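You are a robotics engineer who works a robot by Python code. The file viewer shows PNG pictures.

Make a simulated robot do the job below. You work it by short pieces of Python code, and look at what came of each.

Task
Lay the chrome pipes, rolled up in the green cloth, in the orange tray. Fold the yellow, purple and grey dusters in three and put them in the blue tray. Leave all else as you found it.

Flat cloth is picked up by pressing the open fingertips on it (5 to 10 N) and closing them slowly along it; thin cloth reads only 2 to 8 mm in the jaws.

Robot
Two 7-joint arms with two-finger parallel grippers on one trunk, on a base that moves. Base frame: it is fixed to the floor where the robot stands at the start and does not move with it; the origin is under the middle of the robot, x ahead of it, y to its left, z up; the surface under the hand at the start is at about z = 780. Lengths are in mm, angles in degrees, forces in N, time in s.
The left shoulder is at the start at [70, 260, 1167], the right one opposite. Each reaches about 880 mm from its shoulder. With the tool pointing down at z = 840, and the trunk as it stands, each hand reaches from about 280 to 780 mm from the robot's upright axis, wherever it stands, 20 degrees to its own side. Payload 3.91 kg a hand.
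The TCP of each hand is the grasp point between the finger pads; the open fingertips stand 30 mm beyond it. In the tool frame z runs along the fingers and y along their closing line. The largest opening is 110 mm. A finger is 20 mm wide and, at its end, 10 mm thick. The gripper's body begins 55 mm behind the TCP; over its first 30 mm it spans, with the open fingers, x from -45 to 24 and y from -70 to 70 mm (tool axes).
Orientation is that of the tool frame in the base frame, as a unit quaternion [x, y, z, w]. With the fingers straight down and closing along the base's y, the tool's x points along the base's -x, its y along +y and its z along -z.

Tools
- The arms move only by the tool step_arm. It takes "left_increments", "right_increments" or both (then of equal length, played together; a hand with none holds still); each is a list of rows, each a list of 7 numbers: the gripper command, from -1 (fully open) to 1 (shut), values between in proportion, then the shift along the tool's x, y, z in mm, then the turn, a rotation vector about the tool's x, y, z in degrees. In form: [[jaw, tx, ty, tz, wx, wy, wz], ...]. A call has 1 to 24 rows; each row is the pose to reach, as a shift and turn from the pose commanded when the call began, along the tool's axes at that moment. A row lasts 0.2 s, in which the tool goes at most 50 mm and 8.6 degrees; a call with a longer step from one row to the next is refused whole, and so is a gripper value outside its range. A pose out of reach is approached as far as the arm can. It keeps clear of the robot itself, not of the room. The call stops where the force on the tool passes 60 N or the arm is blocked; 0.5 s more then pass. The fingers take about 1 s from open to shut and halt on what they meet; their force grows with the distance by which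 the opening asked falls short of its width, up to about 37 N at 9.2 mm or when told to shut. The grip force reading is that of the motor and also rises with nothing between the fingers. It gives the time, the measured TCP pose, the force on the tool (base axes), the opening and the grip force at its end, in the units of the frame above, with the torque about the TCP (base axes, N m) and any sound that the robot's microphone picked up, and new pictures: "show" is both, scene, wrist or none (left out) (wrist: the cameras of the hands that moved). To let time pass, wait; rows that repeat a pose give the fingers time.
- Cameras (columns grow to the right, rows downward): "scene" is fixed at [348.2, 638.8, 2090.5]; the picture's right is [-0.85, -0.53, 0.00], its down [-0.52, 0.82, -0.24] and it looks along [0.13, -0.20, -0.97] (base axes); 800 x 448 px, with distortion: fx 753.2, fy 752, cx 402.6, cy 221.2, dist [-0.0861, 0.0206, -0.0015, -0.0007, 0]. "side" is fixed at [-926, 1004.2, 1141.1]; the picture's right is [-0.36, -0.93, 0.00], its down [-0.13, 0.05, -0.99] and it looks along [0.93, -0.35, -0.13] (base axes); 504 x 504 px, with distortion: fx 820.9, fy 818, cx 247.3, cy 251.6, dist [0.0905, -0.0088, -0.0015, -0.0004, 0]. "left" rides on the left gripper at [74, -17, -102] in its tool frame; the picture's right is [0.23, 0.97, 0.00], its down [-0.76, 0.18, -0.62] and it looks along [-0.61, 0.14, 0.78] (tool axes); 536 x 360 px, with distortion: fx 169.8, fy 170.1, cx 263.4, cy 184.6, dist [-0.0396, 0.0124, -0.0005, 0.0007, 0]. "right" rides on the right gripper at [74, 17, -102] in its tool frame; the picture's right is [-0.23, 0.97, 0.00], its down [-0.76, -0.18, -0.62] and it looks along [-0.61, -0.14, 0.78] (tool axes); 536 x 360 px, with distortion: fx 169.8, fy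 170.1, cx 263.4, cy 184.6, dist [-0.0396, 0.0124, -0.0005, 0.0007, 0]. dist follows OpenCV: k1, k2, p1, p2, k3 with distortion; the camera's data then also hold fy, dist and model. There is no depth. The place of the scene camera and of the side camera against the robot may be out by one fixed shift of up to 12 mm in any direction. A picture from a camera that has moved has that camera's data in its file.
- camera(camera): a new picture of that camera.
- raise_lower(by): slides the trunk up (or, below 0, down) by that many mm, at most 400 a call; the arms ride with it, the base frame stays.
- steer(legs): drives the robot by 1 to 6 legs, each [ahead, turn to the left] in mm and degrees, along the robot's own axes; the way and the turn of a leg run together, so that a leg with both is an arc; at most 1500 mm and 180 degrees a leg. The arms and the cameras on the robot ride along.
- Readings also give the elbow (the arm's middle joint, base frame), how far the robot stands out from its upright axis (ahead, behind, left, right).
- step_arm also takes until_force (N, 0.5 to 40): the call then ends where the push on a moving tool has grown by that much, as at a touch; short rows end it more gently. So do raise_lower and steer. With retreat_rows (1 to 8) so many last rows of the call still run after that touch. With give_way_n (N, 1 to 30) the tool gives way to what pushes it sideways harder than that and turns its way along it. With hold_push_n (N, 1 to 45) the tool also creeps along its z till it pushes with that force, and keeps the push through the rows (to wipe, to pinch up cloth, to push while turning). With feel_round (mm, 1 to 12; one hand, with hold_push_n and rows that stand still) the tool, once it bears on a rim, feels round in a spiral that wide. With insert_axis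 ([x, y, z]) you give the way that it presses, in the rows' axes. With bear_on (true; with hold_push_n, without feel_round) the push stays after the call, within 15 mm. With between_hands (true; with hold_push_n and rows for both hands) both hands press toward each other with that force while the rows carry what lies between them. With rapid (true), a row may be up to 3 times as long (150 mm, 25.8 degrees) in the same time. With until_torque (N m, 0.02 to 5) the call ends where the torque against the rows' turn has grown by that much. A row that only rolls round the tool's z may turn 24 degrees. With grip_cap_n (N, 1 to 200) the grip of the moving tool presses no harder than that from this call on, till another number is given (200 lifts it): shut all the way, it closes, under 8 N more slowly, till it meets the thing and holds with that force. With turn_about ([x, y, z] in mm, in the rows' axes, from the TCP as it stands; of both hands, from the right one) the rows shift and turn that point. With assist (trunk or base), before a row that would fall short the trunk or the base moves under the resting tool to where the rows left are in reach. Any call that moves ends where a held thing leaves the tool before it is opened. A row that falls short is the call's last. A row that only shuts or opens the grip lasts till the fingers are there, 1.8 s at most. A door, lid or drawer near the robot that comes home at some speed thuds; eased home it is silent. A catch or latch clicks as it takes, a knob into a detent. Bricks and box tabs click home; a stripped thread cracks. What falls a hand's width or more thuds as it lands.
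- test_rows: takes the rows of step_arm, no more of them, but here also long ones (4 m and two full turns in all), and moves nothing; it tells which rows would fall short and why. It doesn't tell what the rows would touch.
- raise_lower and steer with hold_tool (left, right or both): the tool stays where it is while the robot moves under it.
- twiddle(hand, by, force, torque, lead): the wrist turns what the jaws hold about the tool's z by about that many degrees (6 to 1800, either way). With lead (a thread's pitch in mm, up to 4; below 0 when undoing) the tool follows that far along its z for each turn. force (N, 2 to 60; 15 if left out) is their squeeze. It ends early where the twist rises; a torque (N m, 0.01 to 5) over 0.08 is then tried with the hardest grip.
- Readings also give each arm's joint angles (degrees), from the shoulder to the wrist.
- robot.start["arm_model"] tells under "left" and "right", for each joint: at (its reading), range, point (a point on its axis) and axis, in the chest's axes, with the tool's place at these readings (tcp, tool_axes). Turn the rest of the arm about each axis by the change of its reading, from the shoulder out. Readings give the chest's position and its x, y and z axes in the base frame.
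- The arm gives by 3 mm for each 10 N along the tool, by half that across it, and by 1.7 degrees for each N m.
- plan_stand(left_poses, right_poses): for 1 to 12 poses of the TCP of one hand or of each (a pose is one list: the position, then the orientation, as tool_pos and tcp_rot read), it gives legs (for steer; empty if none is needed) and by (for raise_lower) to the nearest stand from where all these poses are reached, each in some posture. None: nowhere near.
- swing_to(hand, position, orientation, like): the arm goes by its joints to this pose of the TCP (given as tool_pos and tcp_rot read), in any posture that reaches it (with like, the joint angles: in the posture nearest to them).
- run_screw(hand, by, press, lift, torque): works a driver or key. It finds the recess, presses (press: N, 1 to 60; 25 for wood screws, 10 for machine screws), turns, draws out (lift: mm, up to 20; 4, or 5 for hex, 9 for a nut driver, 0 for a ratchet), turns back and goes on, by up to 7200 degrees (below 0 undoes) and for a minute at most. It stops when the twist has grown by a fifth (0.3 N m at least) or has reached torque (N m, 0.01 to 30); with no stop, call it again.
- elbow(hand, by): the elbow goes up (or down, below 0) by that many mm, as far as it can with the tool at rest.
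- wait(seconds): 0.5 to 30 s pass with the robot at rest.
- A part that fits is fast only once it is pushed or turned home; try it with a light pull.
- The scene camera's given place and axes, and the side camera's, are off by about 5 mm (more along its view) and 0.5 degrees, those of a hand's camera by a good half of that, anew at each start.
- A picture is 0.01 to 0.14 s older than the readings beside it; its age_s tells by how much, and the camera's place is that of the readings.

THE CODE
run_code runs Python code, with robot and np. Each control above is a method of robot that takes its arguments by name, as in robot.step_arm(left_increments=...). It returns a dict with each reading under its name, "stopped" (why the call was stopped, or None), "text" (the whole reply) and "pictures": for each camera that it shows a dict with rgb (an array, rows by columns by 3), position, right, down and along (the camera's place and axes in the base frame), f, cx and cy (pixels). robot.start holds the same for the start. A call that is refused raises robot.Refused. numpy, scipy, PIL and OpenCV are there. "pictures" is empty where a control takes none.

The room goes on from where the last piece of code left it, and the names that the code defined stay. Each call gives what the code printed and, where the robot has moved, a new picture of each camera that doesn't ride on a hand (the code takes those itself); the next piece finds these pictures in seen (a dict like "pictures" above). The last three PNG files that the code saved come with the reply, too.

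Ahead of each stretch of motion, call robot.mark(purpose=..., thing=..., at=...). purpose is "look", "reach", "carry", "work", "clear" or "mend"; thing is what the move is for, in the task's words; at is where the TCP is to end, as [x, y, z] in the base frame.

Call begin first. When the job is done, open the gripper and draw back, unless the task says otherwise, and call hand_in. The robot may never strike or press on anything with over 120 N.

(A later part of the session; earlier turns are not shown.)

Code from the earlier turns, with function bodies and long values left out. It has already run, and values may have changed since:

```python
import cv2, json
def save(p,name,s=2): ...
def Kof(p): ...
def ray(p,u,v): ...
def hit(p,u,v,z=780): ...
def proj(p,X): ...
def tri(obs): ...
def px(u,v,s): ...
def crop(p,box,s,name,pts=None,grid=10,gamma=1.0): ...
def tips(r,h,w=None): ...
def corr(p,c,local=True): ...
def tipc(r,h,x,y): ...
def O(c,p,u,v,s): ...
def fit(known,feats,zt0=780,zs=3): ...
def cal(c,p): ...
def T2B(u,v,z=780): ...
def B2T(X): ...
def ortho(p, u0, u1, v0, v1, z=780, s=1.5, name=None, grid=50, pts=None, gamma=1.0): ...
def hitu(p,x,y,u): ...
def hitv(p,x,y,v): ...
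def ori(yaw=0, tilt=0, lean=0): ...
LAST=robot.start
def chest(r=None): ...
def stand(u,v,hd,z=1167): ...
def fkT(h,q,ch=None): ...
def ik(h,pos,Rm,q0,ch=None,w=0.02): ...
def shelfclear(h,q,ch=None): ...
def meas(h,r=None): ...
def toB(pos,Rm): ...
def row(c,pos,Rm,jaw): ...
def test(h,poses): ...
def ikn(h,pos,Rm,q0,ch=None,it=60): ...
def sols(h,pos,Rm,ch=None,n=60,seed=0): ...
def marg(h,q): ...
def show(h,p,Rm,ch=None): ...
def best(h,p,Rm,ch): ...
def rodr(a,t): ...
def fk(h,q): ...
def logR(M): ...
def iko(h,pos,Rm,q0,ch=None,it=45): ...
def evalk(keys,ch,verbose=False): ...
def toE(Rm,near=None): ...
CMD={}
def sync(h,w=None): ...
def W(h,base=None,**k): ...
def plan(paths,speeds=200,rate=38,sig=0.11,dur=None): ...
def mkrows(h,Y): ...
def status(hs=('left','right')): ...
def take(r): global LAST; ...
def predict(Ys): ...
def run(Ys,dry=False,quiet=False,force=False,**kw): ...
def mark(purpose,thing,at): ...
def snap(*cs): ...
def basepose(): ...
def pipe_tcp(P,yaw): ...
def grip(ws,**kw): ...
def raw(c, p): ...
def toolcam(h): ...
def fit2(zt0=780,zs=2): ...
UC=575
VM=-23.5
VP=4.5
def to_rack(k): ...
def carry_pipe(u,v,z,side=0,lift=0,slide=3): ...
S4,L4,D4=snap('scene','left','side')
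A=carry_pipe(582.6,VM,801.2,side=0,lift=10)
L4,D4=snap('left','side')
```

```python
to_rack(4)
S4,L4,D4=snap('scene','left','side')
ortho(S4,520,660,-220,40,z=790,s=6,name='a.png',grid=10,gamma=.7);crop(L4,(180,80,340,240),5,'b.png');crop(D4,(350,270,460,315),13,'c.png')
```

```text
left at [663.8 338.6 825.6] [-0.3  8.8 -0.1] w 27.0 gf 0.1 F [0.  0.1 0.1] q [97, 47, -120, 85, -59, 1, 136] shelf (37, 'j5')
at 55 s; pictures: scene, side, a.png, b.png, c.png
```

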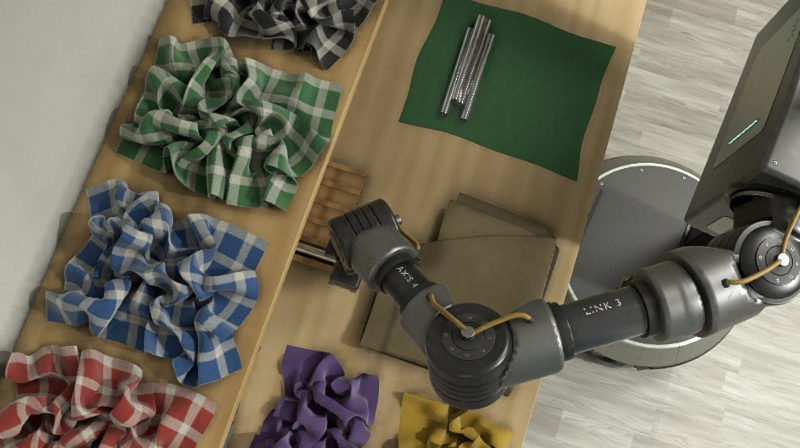

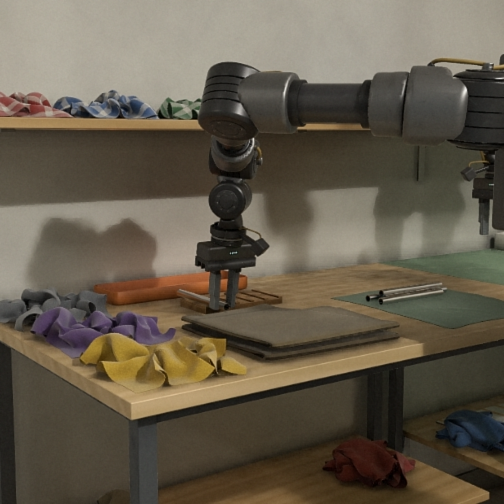

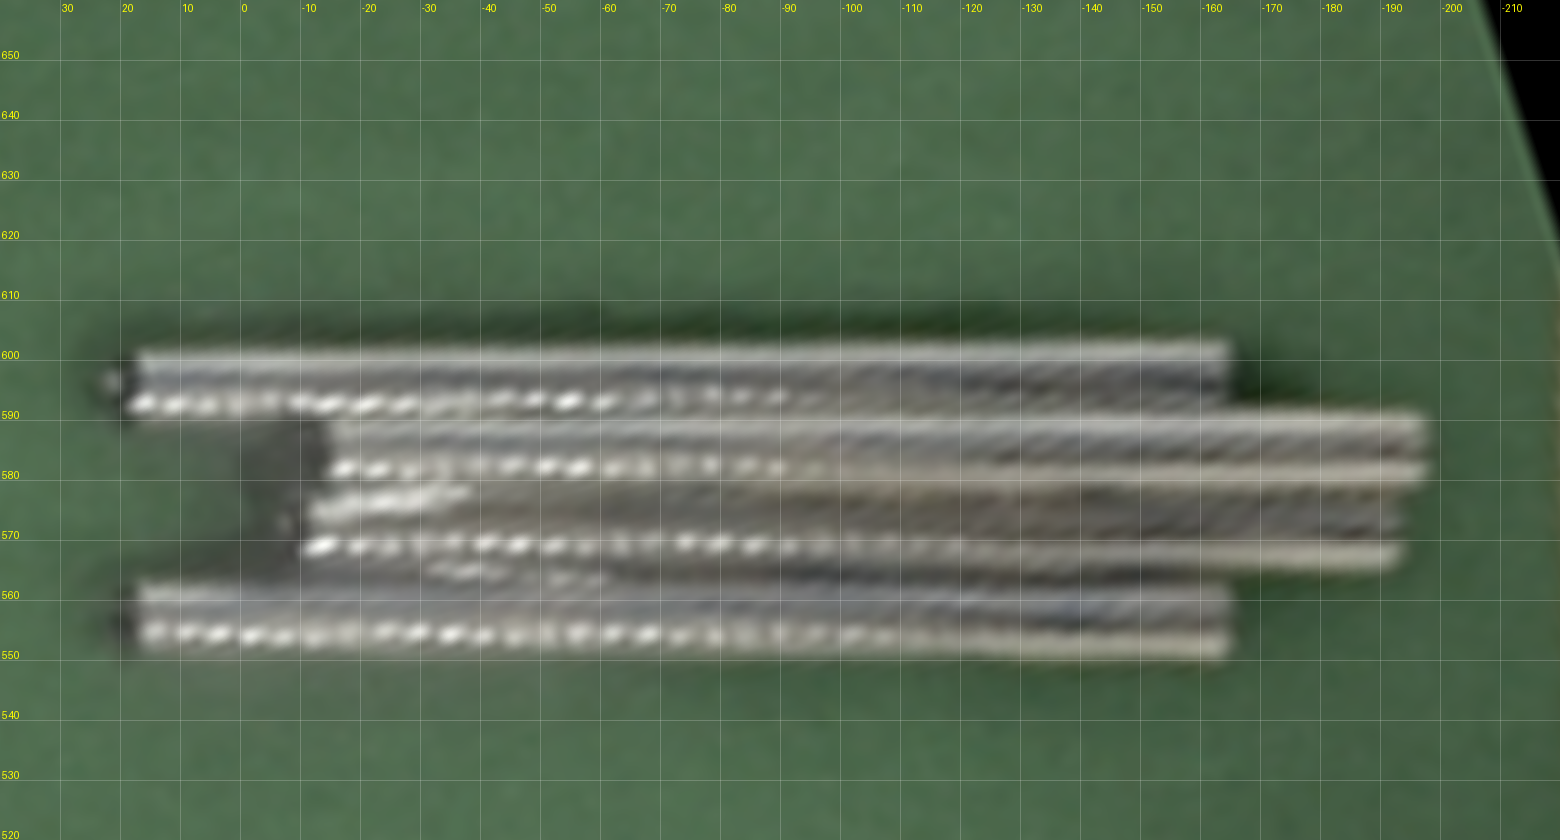

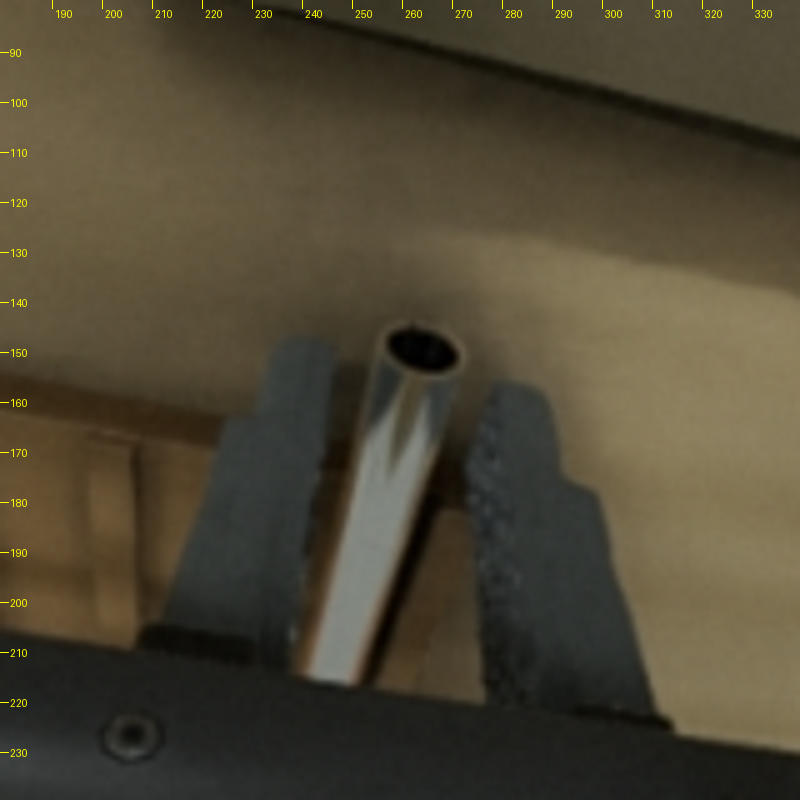

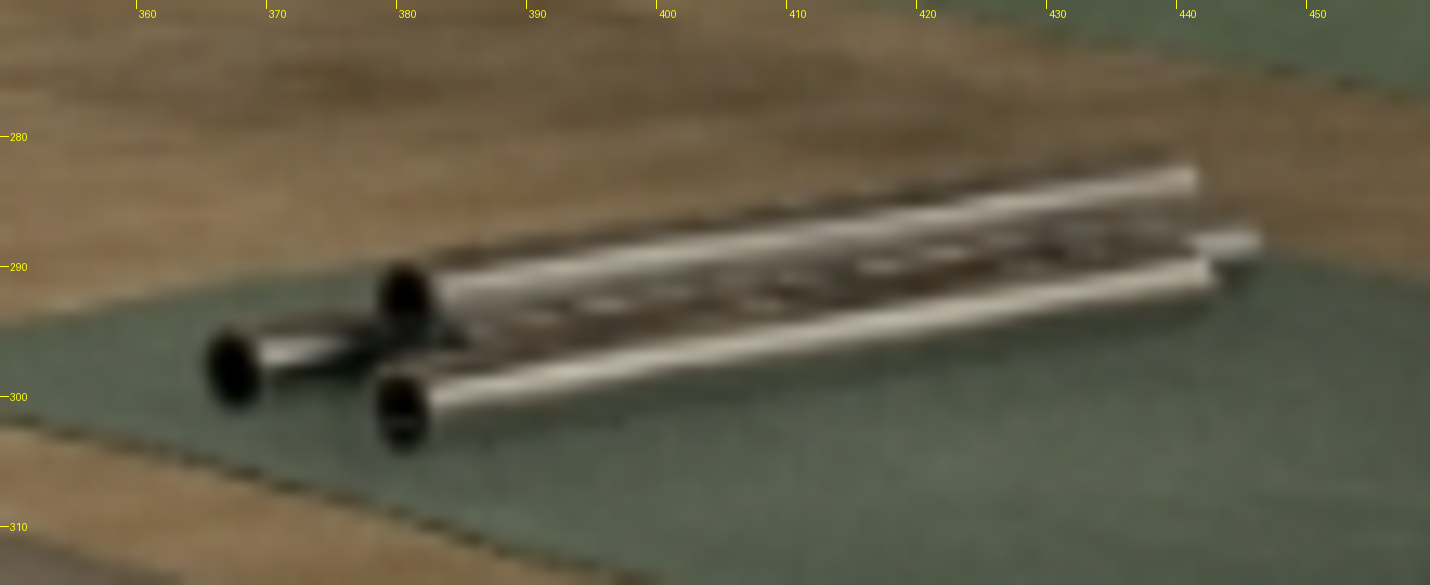

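```python
S5,=snap('scene')
a=ortho(S4,540,620,-120,-40,z=790,s=4).astype(float).mean((1,2));b=ortho(S5,540,620,-120,-40,z=790,s=4).astype(float).mean((1,2))
def edges(a):
    i=np.where(a>(a[:20].mean()+25))[0];return 620-i[0]/4,620-i[-1]/4
print(edges(a),edges(b),LAST['t'])
A=carry_pipe(565.3,VP,801.2,side=0,lift=12)
r=run(plan({'left':[W('left',A,dz=1.8)]},speeds=12,sig=0))
L4,=snap('left');crop(L4,(180,80,340,240),6,'b.png',gamma=.7)
```

```text
(np.float64(602.25), np.float64(551.25)) (np.float64(602.25), np.float64(551.25)) 54.8
left at [664.  338.9 825.2] [-0.3  8.8 -0.1] w 14.0 gf 37.2 F [-0.2  0.   0.2] q [97, 47, -120, 85, -59, 1, 136] shelf (37, 'fore')
left at [565.5   8.4 832.2] [-90.1   8.9  -0. ] w 14.0 gf 36.9 F [ 0.  -0.2 -0.7] q [98, 14, -119, 95, -53, 5, 89] shelf (92, 'j5')
left at [566.1   8.5 829.1] [-90.1   8.9  -0. ] w 14.0 gf 37.7 F [-0.  -0.2 -0.7] q [97, 14, -119, 95, -53, 5, 89] shelf (92, 'fore')
at 60 s; pictures: scene, side, b.png
```

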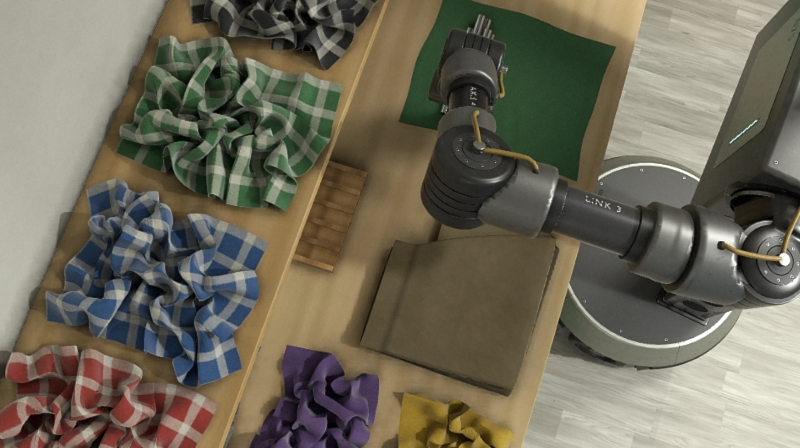

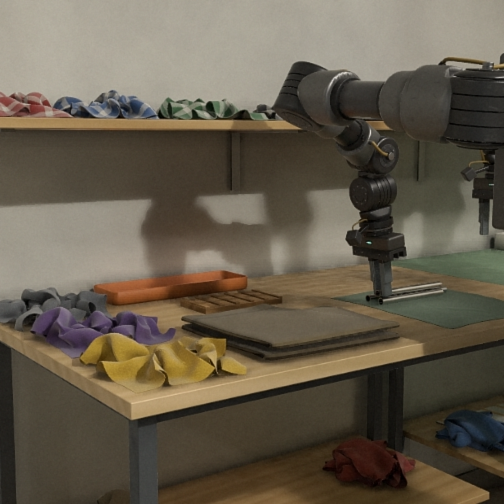

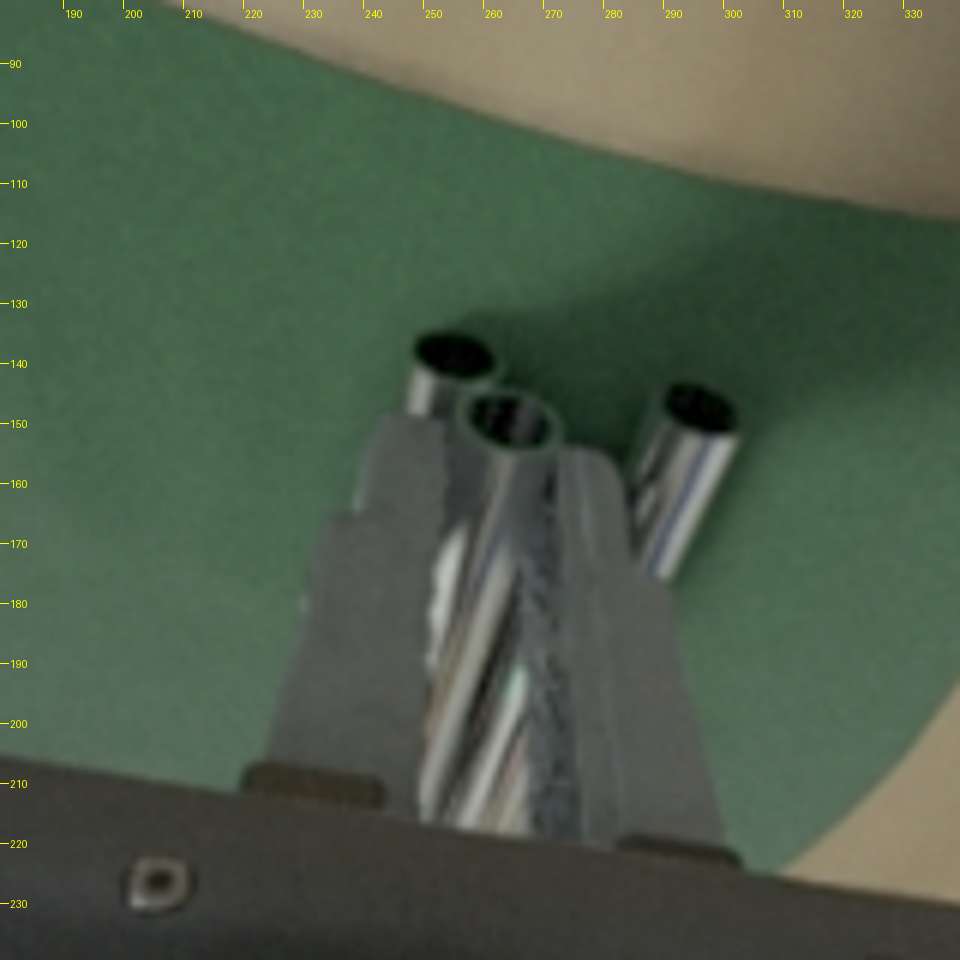

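```python
mark('clear','chrome pipes',W('left',dz=30))
grip({'left':20})
PL=W('left',u=660,v=30,z=815,yaw=-180,tilt=0,lean=0,w=34);PR=W('right',u=657,v=-199,z=815,yaw=-180,tilt=0,lean=0,w=34)
Ys=plan({'left':[W('left',dz=25,dv=3),W('left',PL,du=-25,dz=35,yaw=-160),W('left',PL,dz=14)],
         'right':[W('right',dv=15,dz=-10,yaw=-100),W('right',PR,du=-25,dz=35,dv=-15,yaw=-160),W('right',PR,dz=14)]},speeds=[70,200,100])
run(Ys,dry=True)
for h,v in(('left',14),('right',-183)):
    for t in(-30,-45,-60):
        Rm=ori(-180,t);p=np.array([565,v,815])-30*Rm[:,2]
        q,e=iko(h,p,Rm,[92,10,-115,85,-50,0,0]);print(h,t,Rm[:,2],q.round(),marg(h,q),round(e,1))
L4,=snap('left');crop(L4,(180,80,340,240),6,'b.png',gamma=.7)
```

```text
left at [565.3   8.2 828.9] [-90.1   8.9  -0. ] w 20.0 gf 0.0 F [-0.1 -0.2 -0.1] q [97, 14, -119, 95, -53, 5, 89] shelf (93, 'j5')
 predict left 16 rows; shelf (37, 'fore') (23, 'fore') margin 22 end q [  96.    5. -123.   65.  -62.   18.  -19.]
 predict right 16 rows; shelf (21, 'fore') (28, 'fore') margin 20 end q [  93.   -2. -125.   50.  -64.   24.  -41.]
  every row is in reach
left -30 [ 0.5  0.  -0.9] [ 102.    1. -127.  113.  -66.  -29.   29.] 18 0.0
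left -45 [ 0.7  0.  -0.7] [ 100.  -12. -136.  116.  -76.  -42.   53.] 8 0.0
left -60 [ 0.9  0.  -0.5] [  94.  -29. -152.  114.  -92.  -45.   86.] -8 0.0
right -30 [ 0.5  0.  -0.9] [  97.   14. -120.  111.  -60.  -33.   -4.] 24 0.0
right -45 [ 0.7  0.  -0.7] [  93.   12. -123.  117.  -64.  -56.    5.] 20 0.0
right -60 [ 0.9  0.  -0.5] [  77.   23. -113.  119.  -42.  -84.  -30.] 25 0.0
at 61 s; pictures: scene, side, b.png
```

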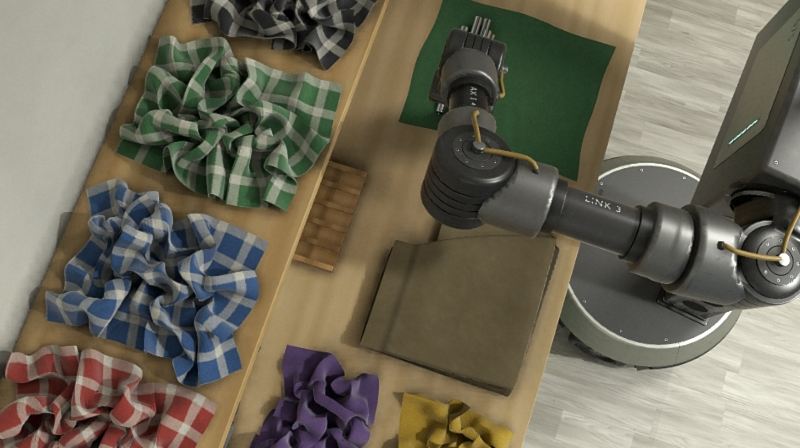

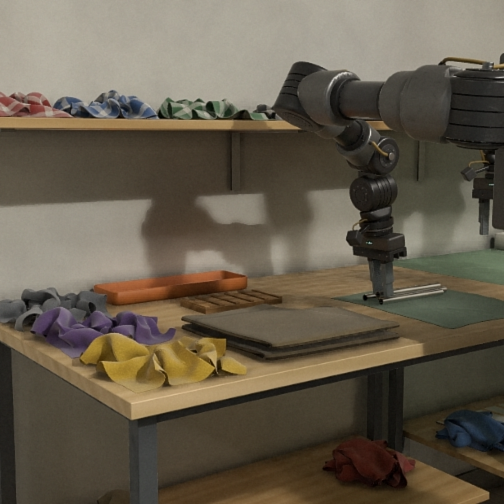

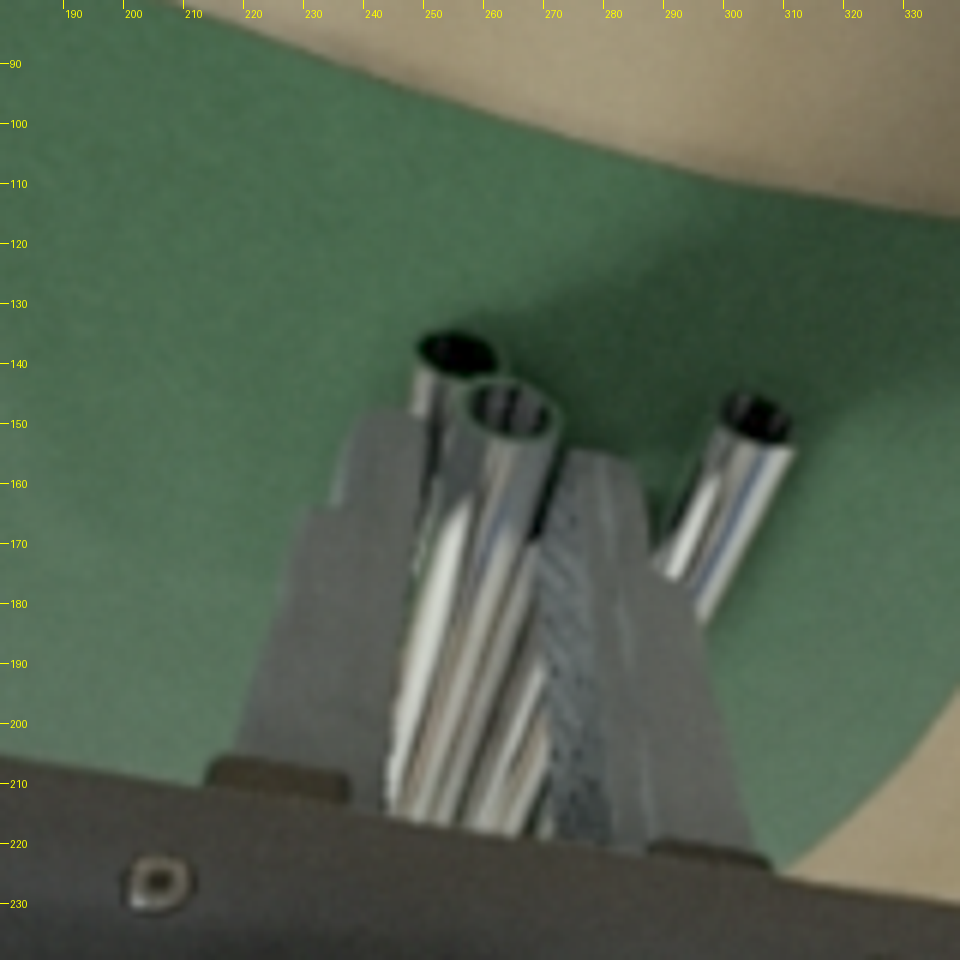

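```python
def ends(p,c):
    g=cv2.GaussianBlur(p['rgb'].astype(np.float32).mean(2),(0,0),1.5);out=[]
    for x,y in c:
        w=g[y-5:y+6,x-8:x+9];m=np.clip(w.min()+12-w,0,None);yy,xx=np.mgrid[y-5:y+6,x-8:x+9];out.append(((m*xx).sum()/m.sum(),(m*yy).sum()/m.sum()))
    return np.array(out)
print(LAST['t'],ends(L4,[(255,138),(305,149)]))
take(robot.wait(seconds=2));L5,D5,S5=snap('left','side','scene');print(LAST['t'],ends(L5,[(255,138),(305,149)]))
print([B2T(hit(L5,*e,788)) for e in ends(L5,[(255,138),(305,149)])])
crop(L5,(180,80,340,240),6,'b.png',gamma=.7);crop(D5,(350,270,460,315),13,'c.png');ortho(S5,520,680,-240,-100,z=788,s=6,name='a.png',grid=10,gamma=.7)
```

```text
61.1 [[256.6 138.6]
 [306.1 149.2]]
63.1 [[256.5 138.5]
 [306.  149.2]]
[array([557.8,  17.7, 788. ]), array([604.2,  18.1, 788. ])]
at 63 s; pictures: scene, side, b.png, c.png, a.png
```

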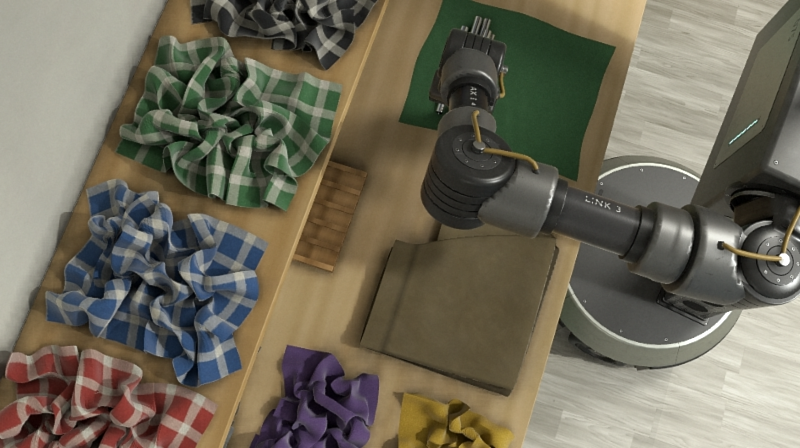

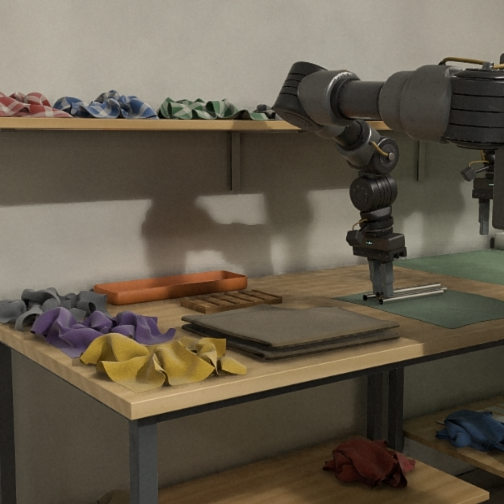

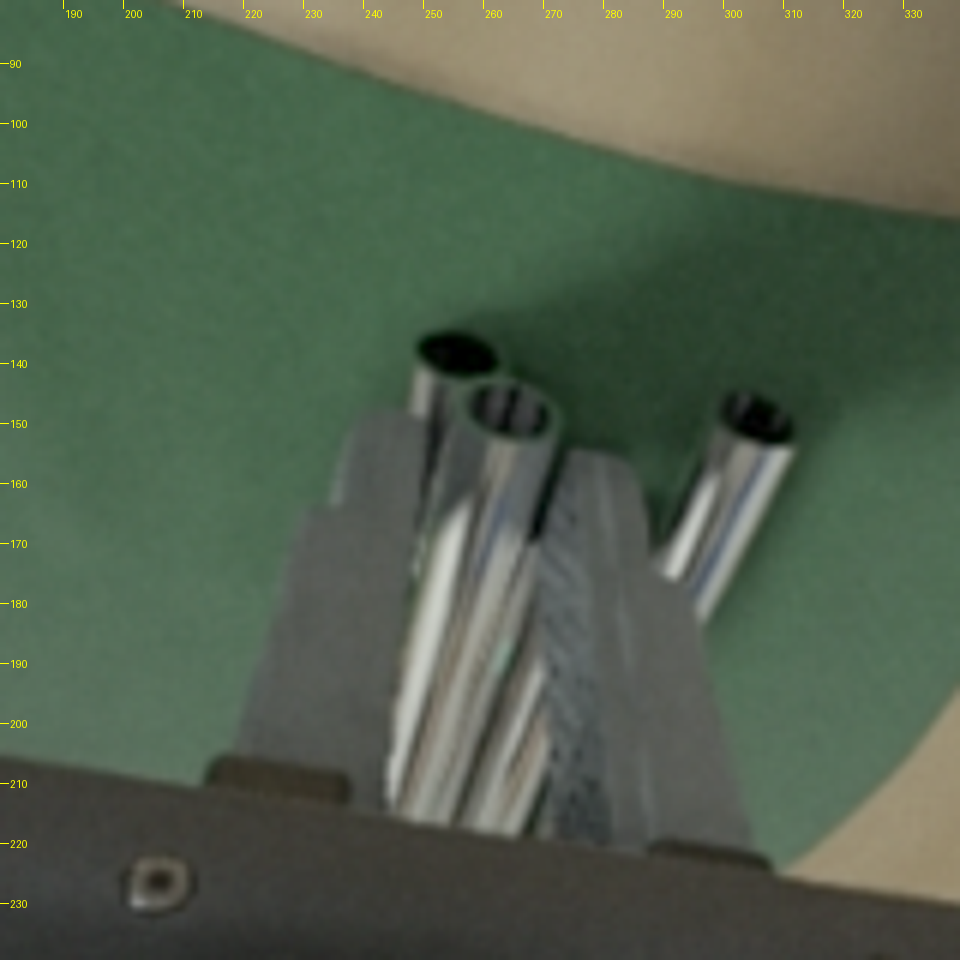

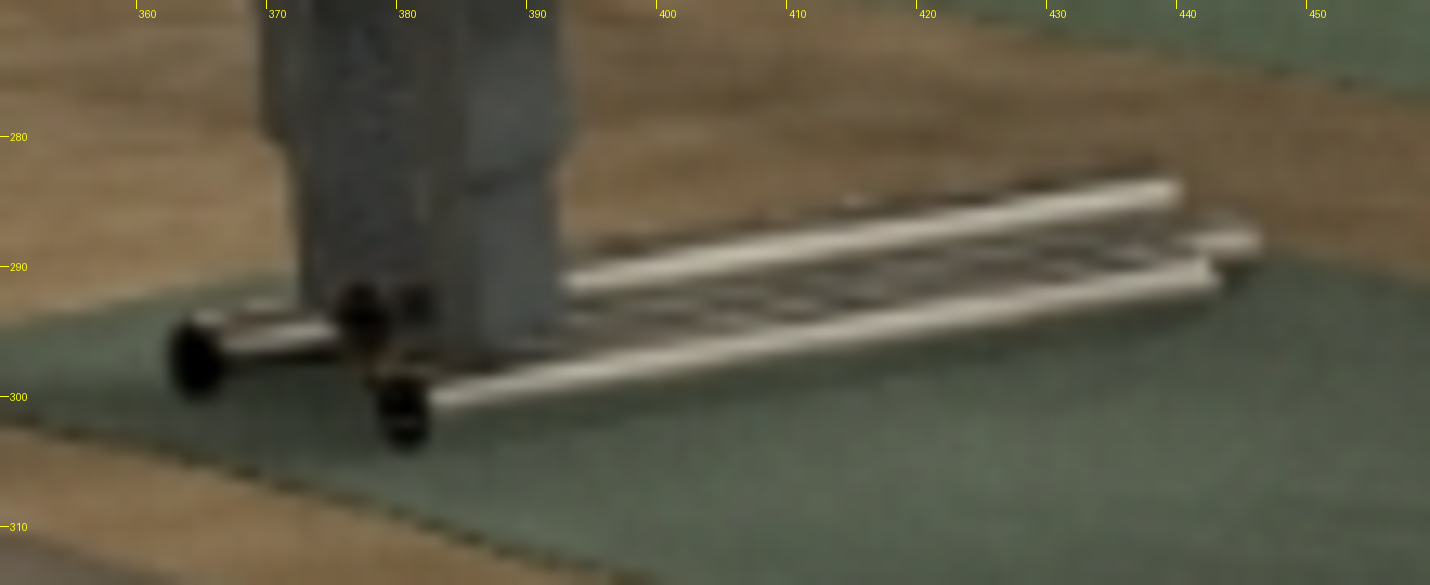

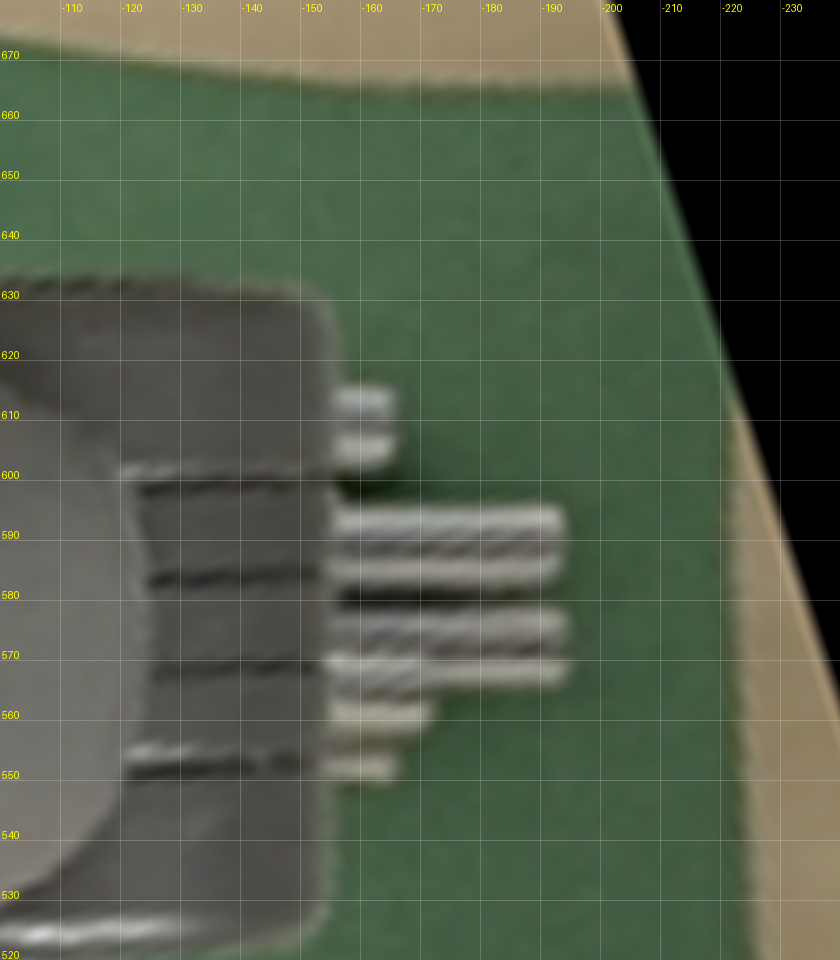

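```python
PL=W('left',u=661,v=27,z=815,yaw=-180,tilt=0,lean=0,w=40);PR=W('right',u=658,v=-196,z=815,yaw=-180,tilt=0,lean=0,w=40)
Ys=plan({'left':[W('left',dz=25,dv=3),W('left',PL,du=-25,dz=32,yaw=-160),W('left',PL,dz=4)],
         'right':[W('right',dv=15,dz=-10,yaw=-100),W('right',PR,du=-25,dz=32,dv=-15,yaw=-160),W('right',PR,dz=4)]},speeds=[70,200,100])
mark('reach','green cloth',PL)
run(Ys)
L5,R5=snap('left','right')
ortho(L5,540,740,-80,120,z=781,s=4,name='a.png',grid=10,gamma=.7);ortho(R5,540,740,-300,-100,z=781,s=4,name='b.png',grid=10,gamma=.7);save(L5,'c.png',2)
```

```text
left at [661.1  26.9 818.7] [-180.2    0.3   -0.2] w 40.0 gf 0.1 F [-0.2  0.1 -0.3] q [96, 3, -127, 64, -59, 21, -18] shelf (31, 'j5')
right at [ 658.  -196.3  817.9] [-179.8    0.3   -0. ] w 40.0 gf 0.0 F [-0.2  0.  -0.1] q [89, -3, -117, 43, -70, 19, -49] shelf (27, 'j5')
at 67 s; pictures: scene, side, a.png, b.png, c.png
```

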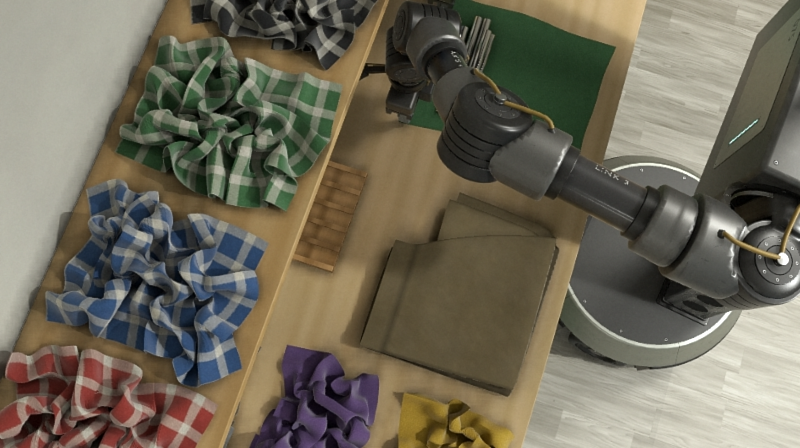

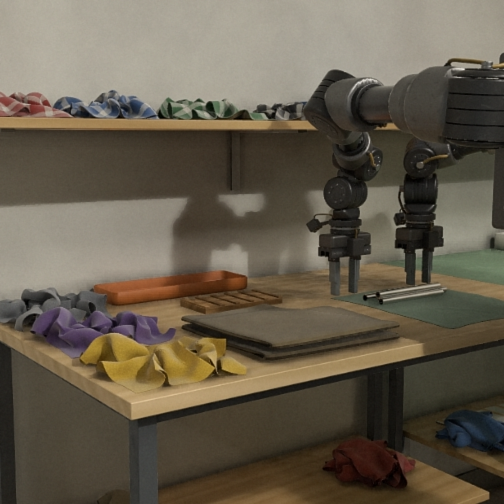

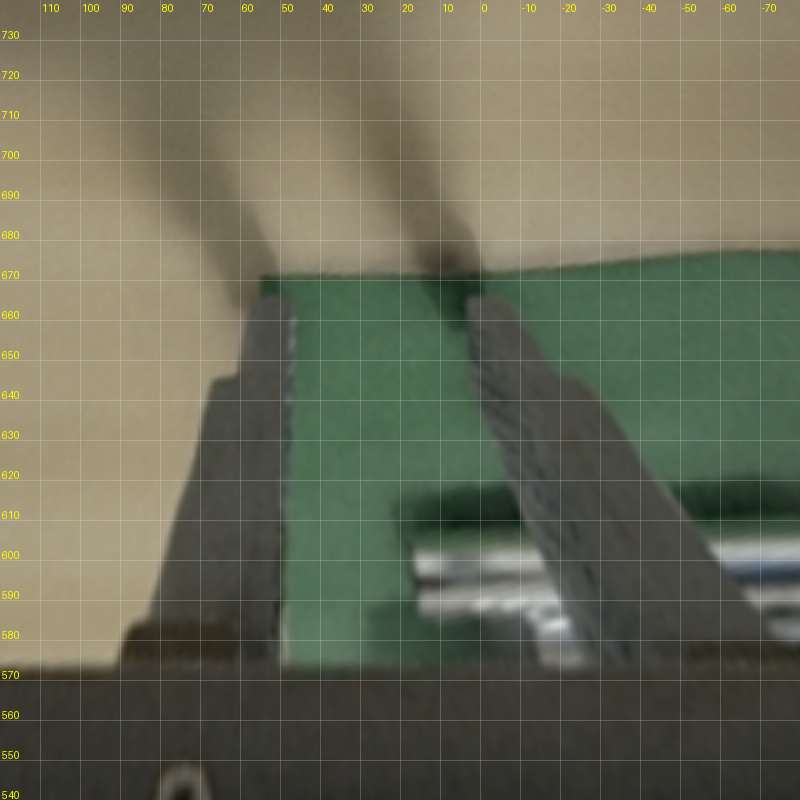

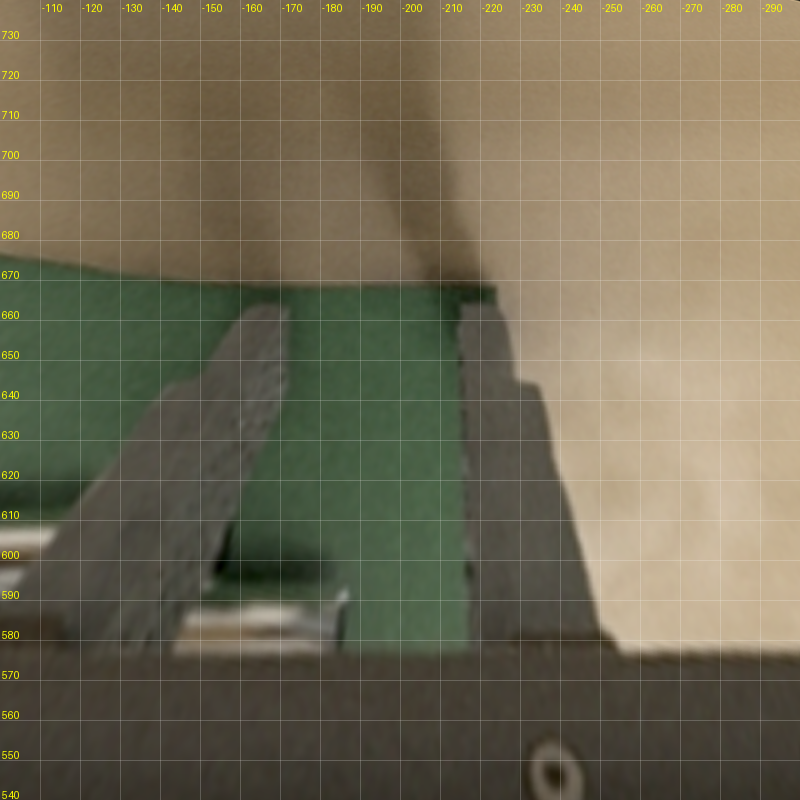

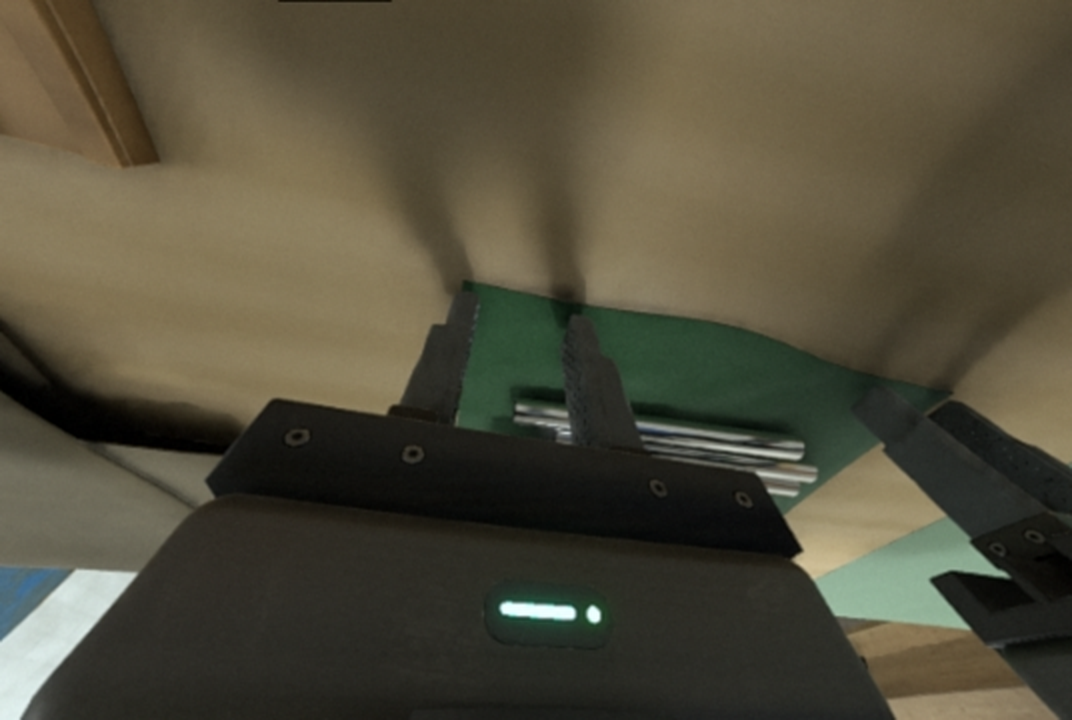

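```python
def pinch(shift,zc=811.0,N=7,wait=4,step=5.0):
    # shift: per hand, the table-frame (du,dv) of the TCP over the closing
    Ys={}
    n=max(int(np.ceil(CMD[h][6]/step)) for h in shift)
    for h,d in shift.items():
        c=CMD[h].copy();Y=[]
        Y.append(W(h,c,z=(c[2]+zc)/2-1))
        for i in range(wait): Y.append(W(h,c,z=zc))
        for i in range(1,n+1): Y.append(W(h,c,z=zc,du=d[0]*i/n,dv=d[1]*i/n,w=c[6]*(1-i/n)))
        Y+= [Y[-1].copy(),Y[-1].copy()]
        Ys[h]=np.array(Y)
    r=run(Ys,hold_push_n=N)
    for h in shift:
        CMD[h][6]=0;CMD[h][2]-=0.3*LAST[h+'_contact_force'][2]
    return r
mark('work','green cloth',W('left',v=8,z=811))
r=pinch({'left':(0,-19),'right':(0,19)});print(r['text'])
L5,R5=snap('left','right')
crop(L5,(150,90,450,260),4,'a.png',gamma=.65);crop(R5,(90,90,390,260),4,'b.png',gamma=.65)
```

```text
left at [660.9   8.9 811.5] [-180.    -0.3    0. ] w 7.8 gf 14.7 F [0.3 1.8 6.8] q [94, 0, -127, 60, -58, 21, -17] shelf (38, 'fore')
right at [ 657.7 -178.5  811.6] [-180.2   -0.4    0.3] w 8.1 gf 10.6 F [ 0.5 -1.8  7.1] q [88, -5, -118, 41, -70, 19, -48] shelf (34, 'fore')
t: 70.0
left_tool_pos: [639.4, 167.6, 811.5]
left_tcp_rot: [0.993, 0.121, 0.003, 0.0]
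left_contact_force: [-0.1, 1.8, 6.8]
left_mean force: [-0.66, 1.83, 6.86]
left_wrist_torque: [0.0, -0.03, -0.01]
left_grip_width: 7.8
left_grip_force: 14.7
left_joint angles: [94.1, 0.3, -127.1, 60.4, -58.5, 20.8, -17.4]
left_elbow: [451.0, 284.0, 1175.0]
right_tool_pos: [681.3, -15.1, 811.6]
right_tcp_rot: [0.993, 0.119, 0.004, 0.002]
right_contact_force: [0.9, -1.6, 7.1]
right_mean force: [0.76, -1.65, 7.4]
right_wrist_torque: [-0.09, 0.04, 0.01]
right_grip_width: 8.1
right_grip_force: 10.6
right_joint angles: [88.0, -5.3, -117.7, 40.6, -69.7, 18.8, -47.9]
right_elbow: [492.0, -149.0, 1140.0]
left joints allow a turn about the tool's z of: [170.0, -210.0]
right joints allow a turn about the tool's z of: [250.0, -150.0]
trunk travel left (down, up): [-677.0, 263.0]
robot x, y, heading: [28.2, 1.4, 6.4]
stands out: [750.0, 280.0, 330.0, 320.0]
chest position: [28.3, 1.4, 1166.8]
chest axes: [[0.9945, 0.1046, 0.0014], [-0.1046, 0.9945, -0.0001], [-0.0014, -0.0001, 1.0]]
at 70 s; pictures: scene, side, a.png, b.png
```

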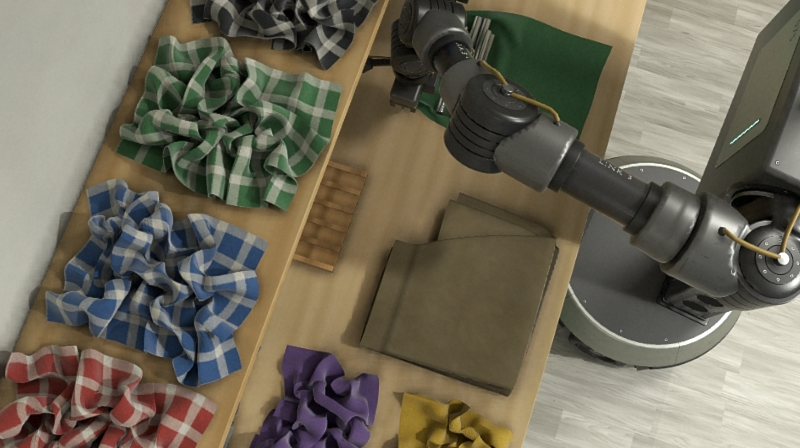

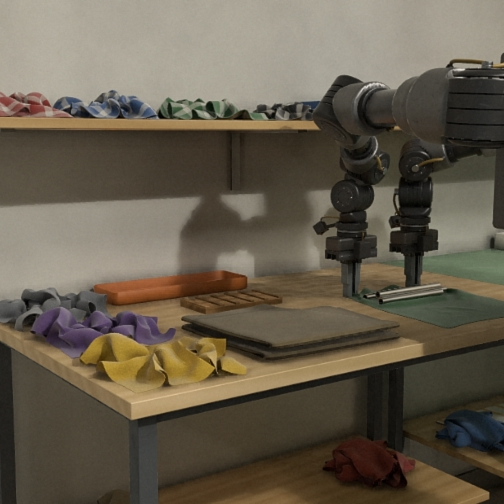

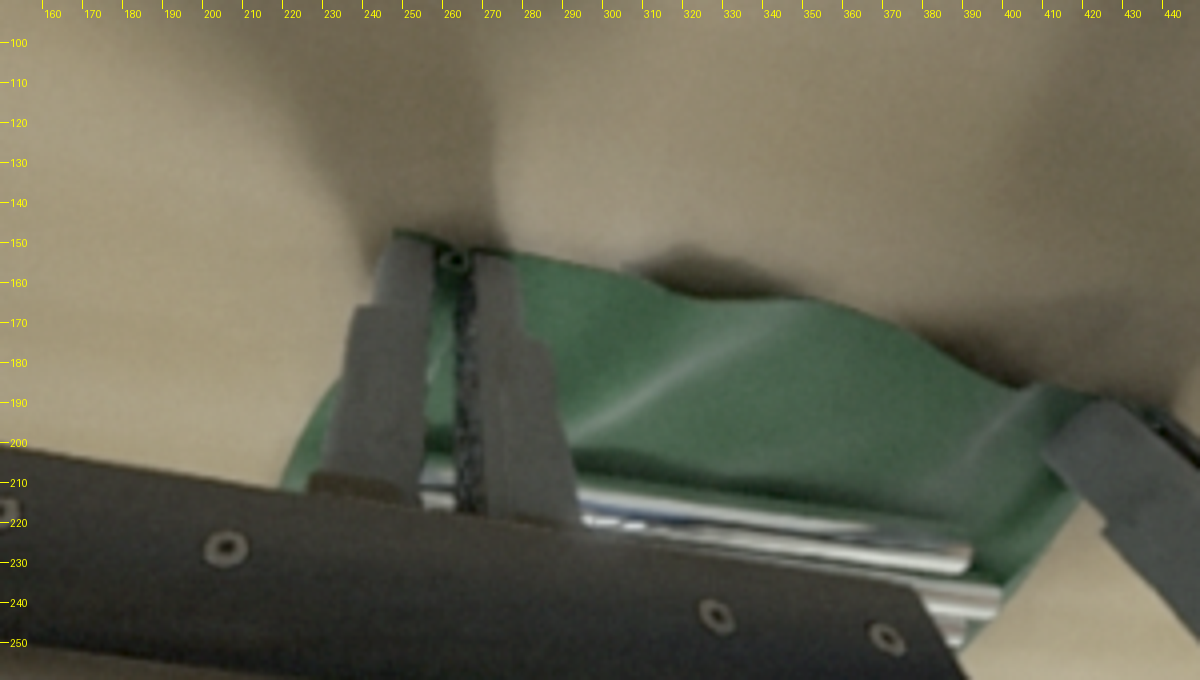

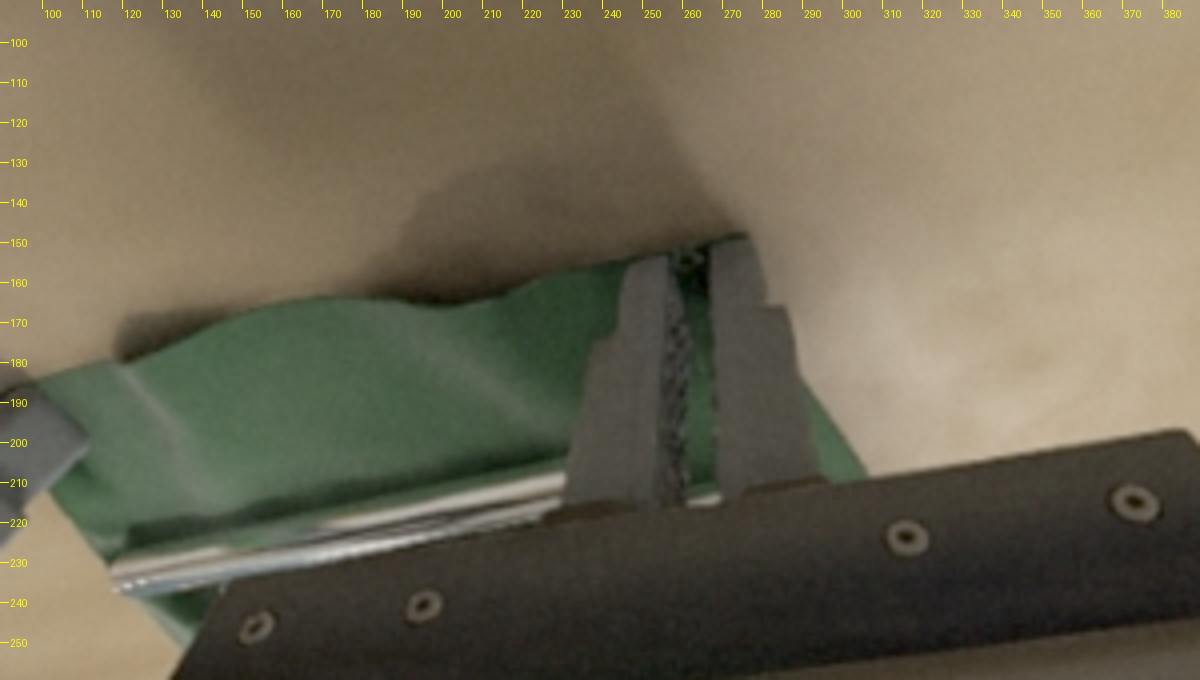

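```python
def at(h,pt,loc,yaw,tilt=0,lean=0,w=None):
    p=np.array(pt,float)-ori(yaw,tilt,lean)@np.array(loc,float)
    return np.r_[p,yaw,tilt,lean,CMD[h][6] if w is None else w]
def both(f): return {h:f(h) for h in('left','right')}
VV={'left':9.5,'right':-179.0};dL={'left':0,'right':-2.5}
mark('work','green cloth',at('left',(560,9,814),(-10,0,30),-180,-42))
Ys=plan(both(lambda h:[W(h,dz=2.5),at(h,(641+dL[h],VV[h],802),(-10,0,30),-180,-8),at(h,(616,VV[h],822+dL[h]),(-10,0,30),-180,-18),at(h,(605,VV[h],834+dL[h]),(-10,0,30),-180,-24)]),speeds=[8,50,50,30])
run(Ys)
L5,R5,D5=snap('left','right','side')
crop(L5,(150,60,450,260),4,'a.png',gamma=.65);crop(D5,(330,240,480,330),10,'b.png',gamma=.8)
```

```text
left at [602.8   9.1 864.4] [-180.   -23.5   -0.3] w 7.5 gf 14.1 F [ 0.   0.  -0.2] q [103, 6, -122, 100, -63, -16, 11] shelf (130, 'j5')
right at [ 602.6 -177.8  861.6] [-179.8  -23.4   -0. ] w 7.8 gf 10.8 F [-0.3  0.6 -0.9] q [93, 14, -107, 95, -66, -21, -19] shelf (124, 'fore')
at 73 s; pictures: scene, side, a.png, b.png
```

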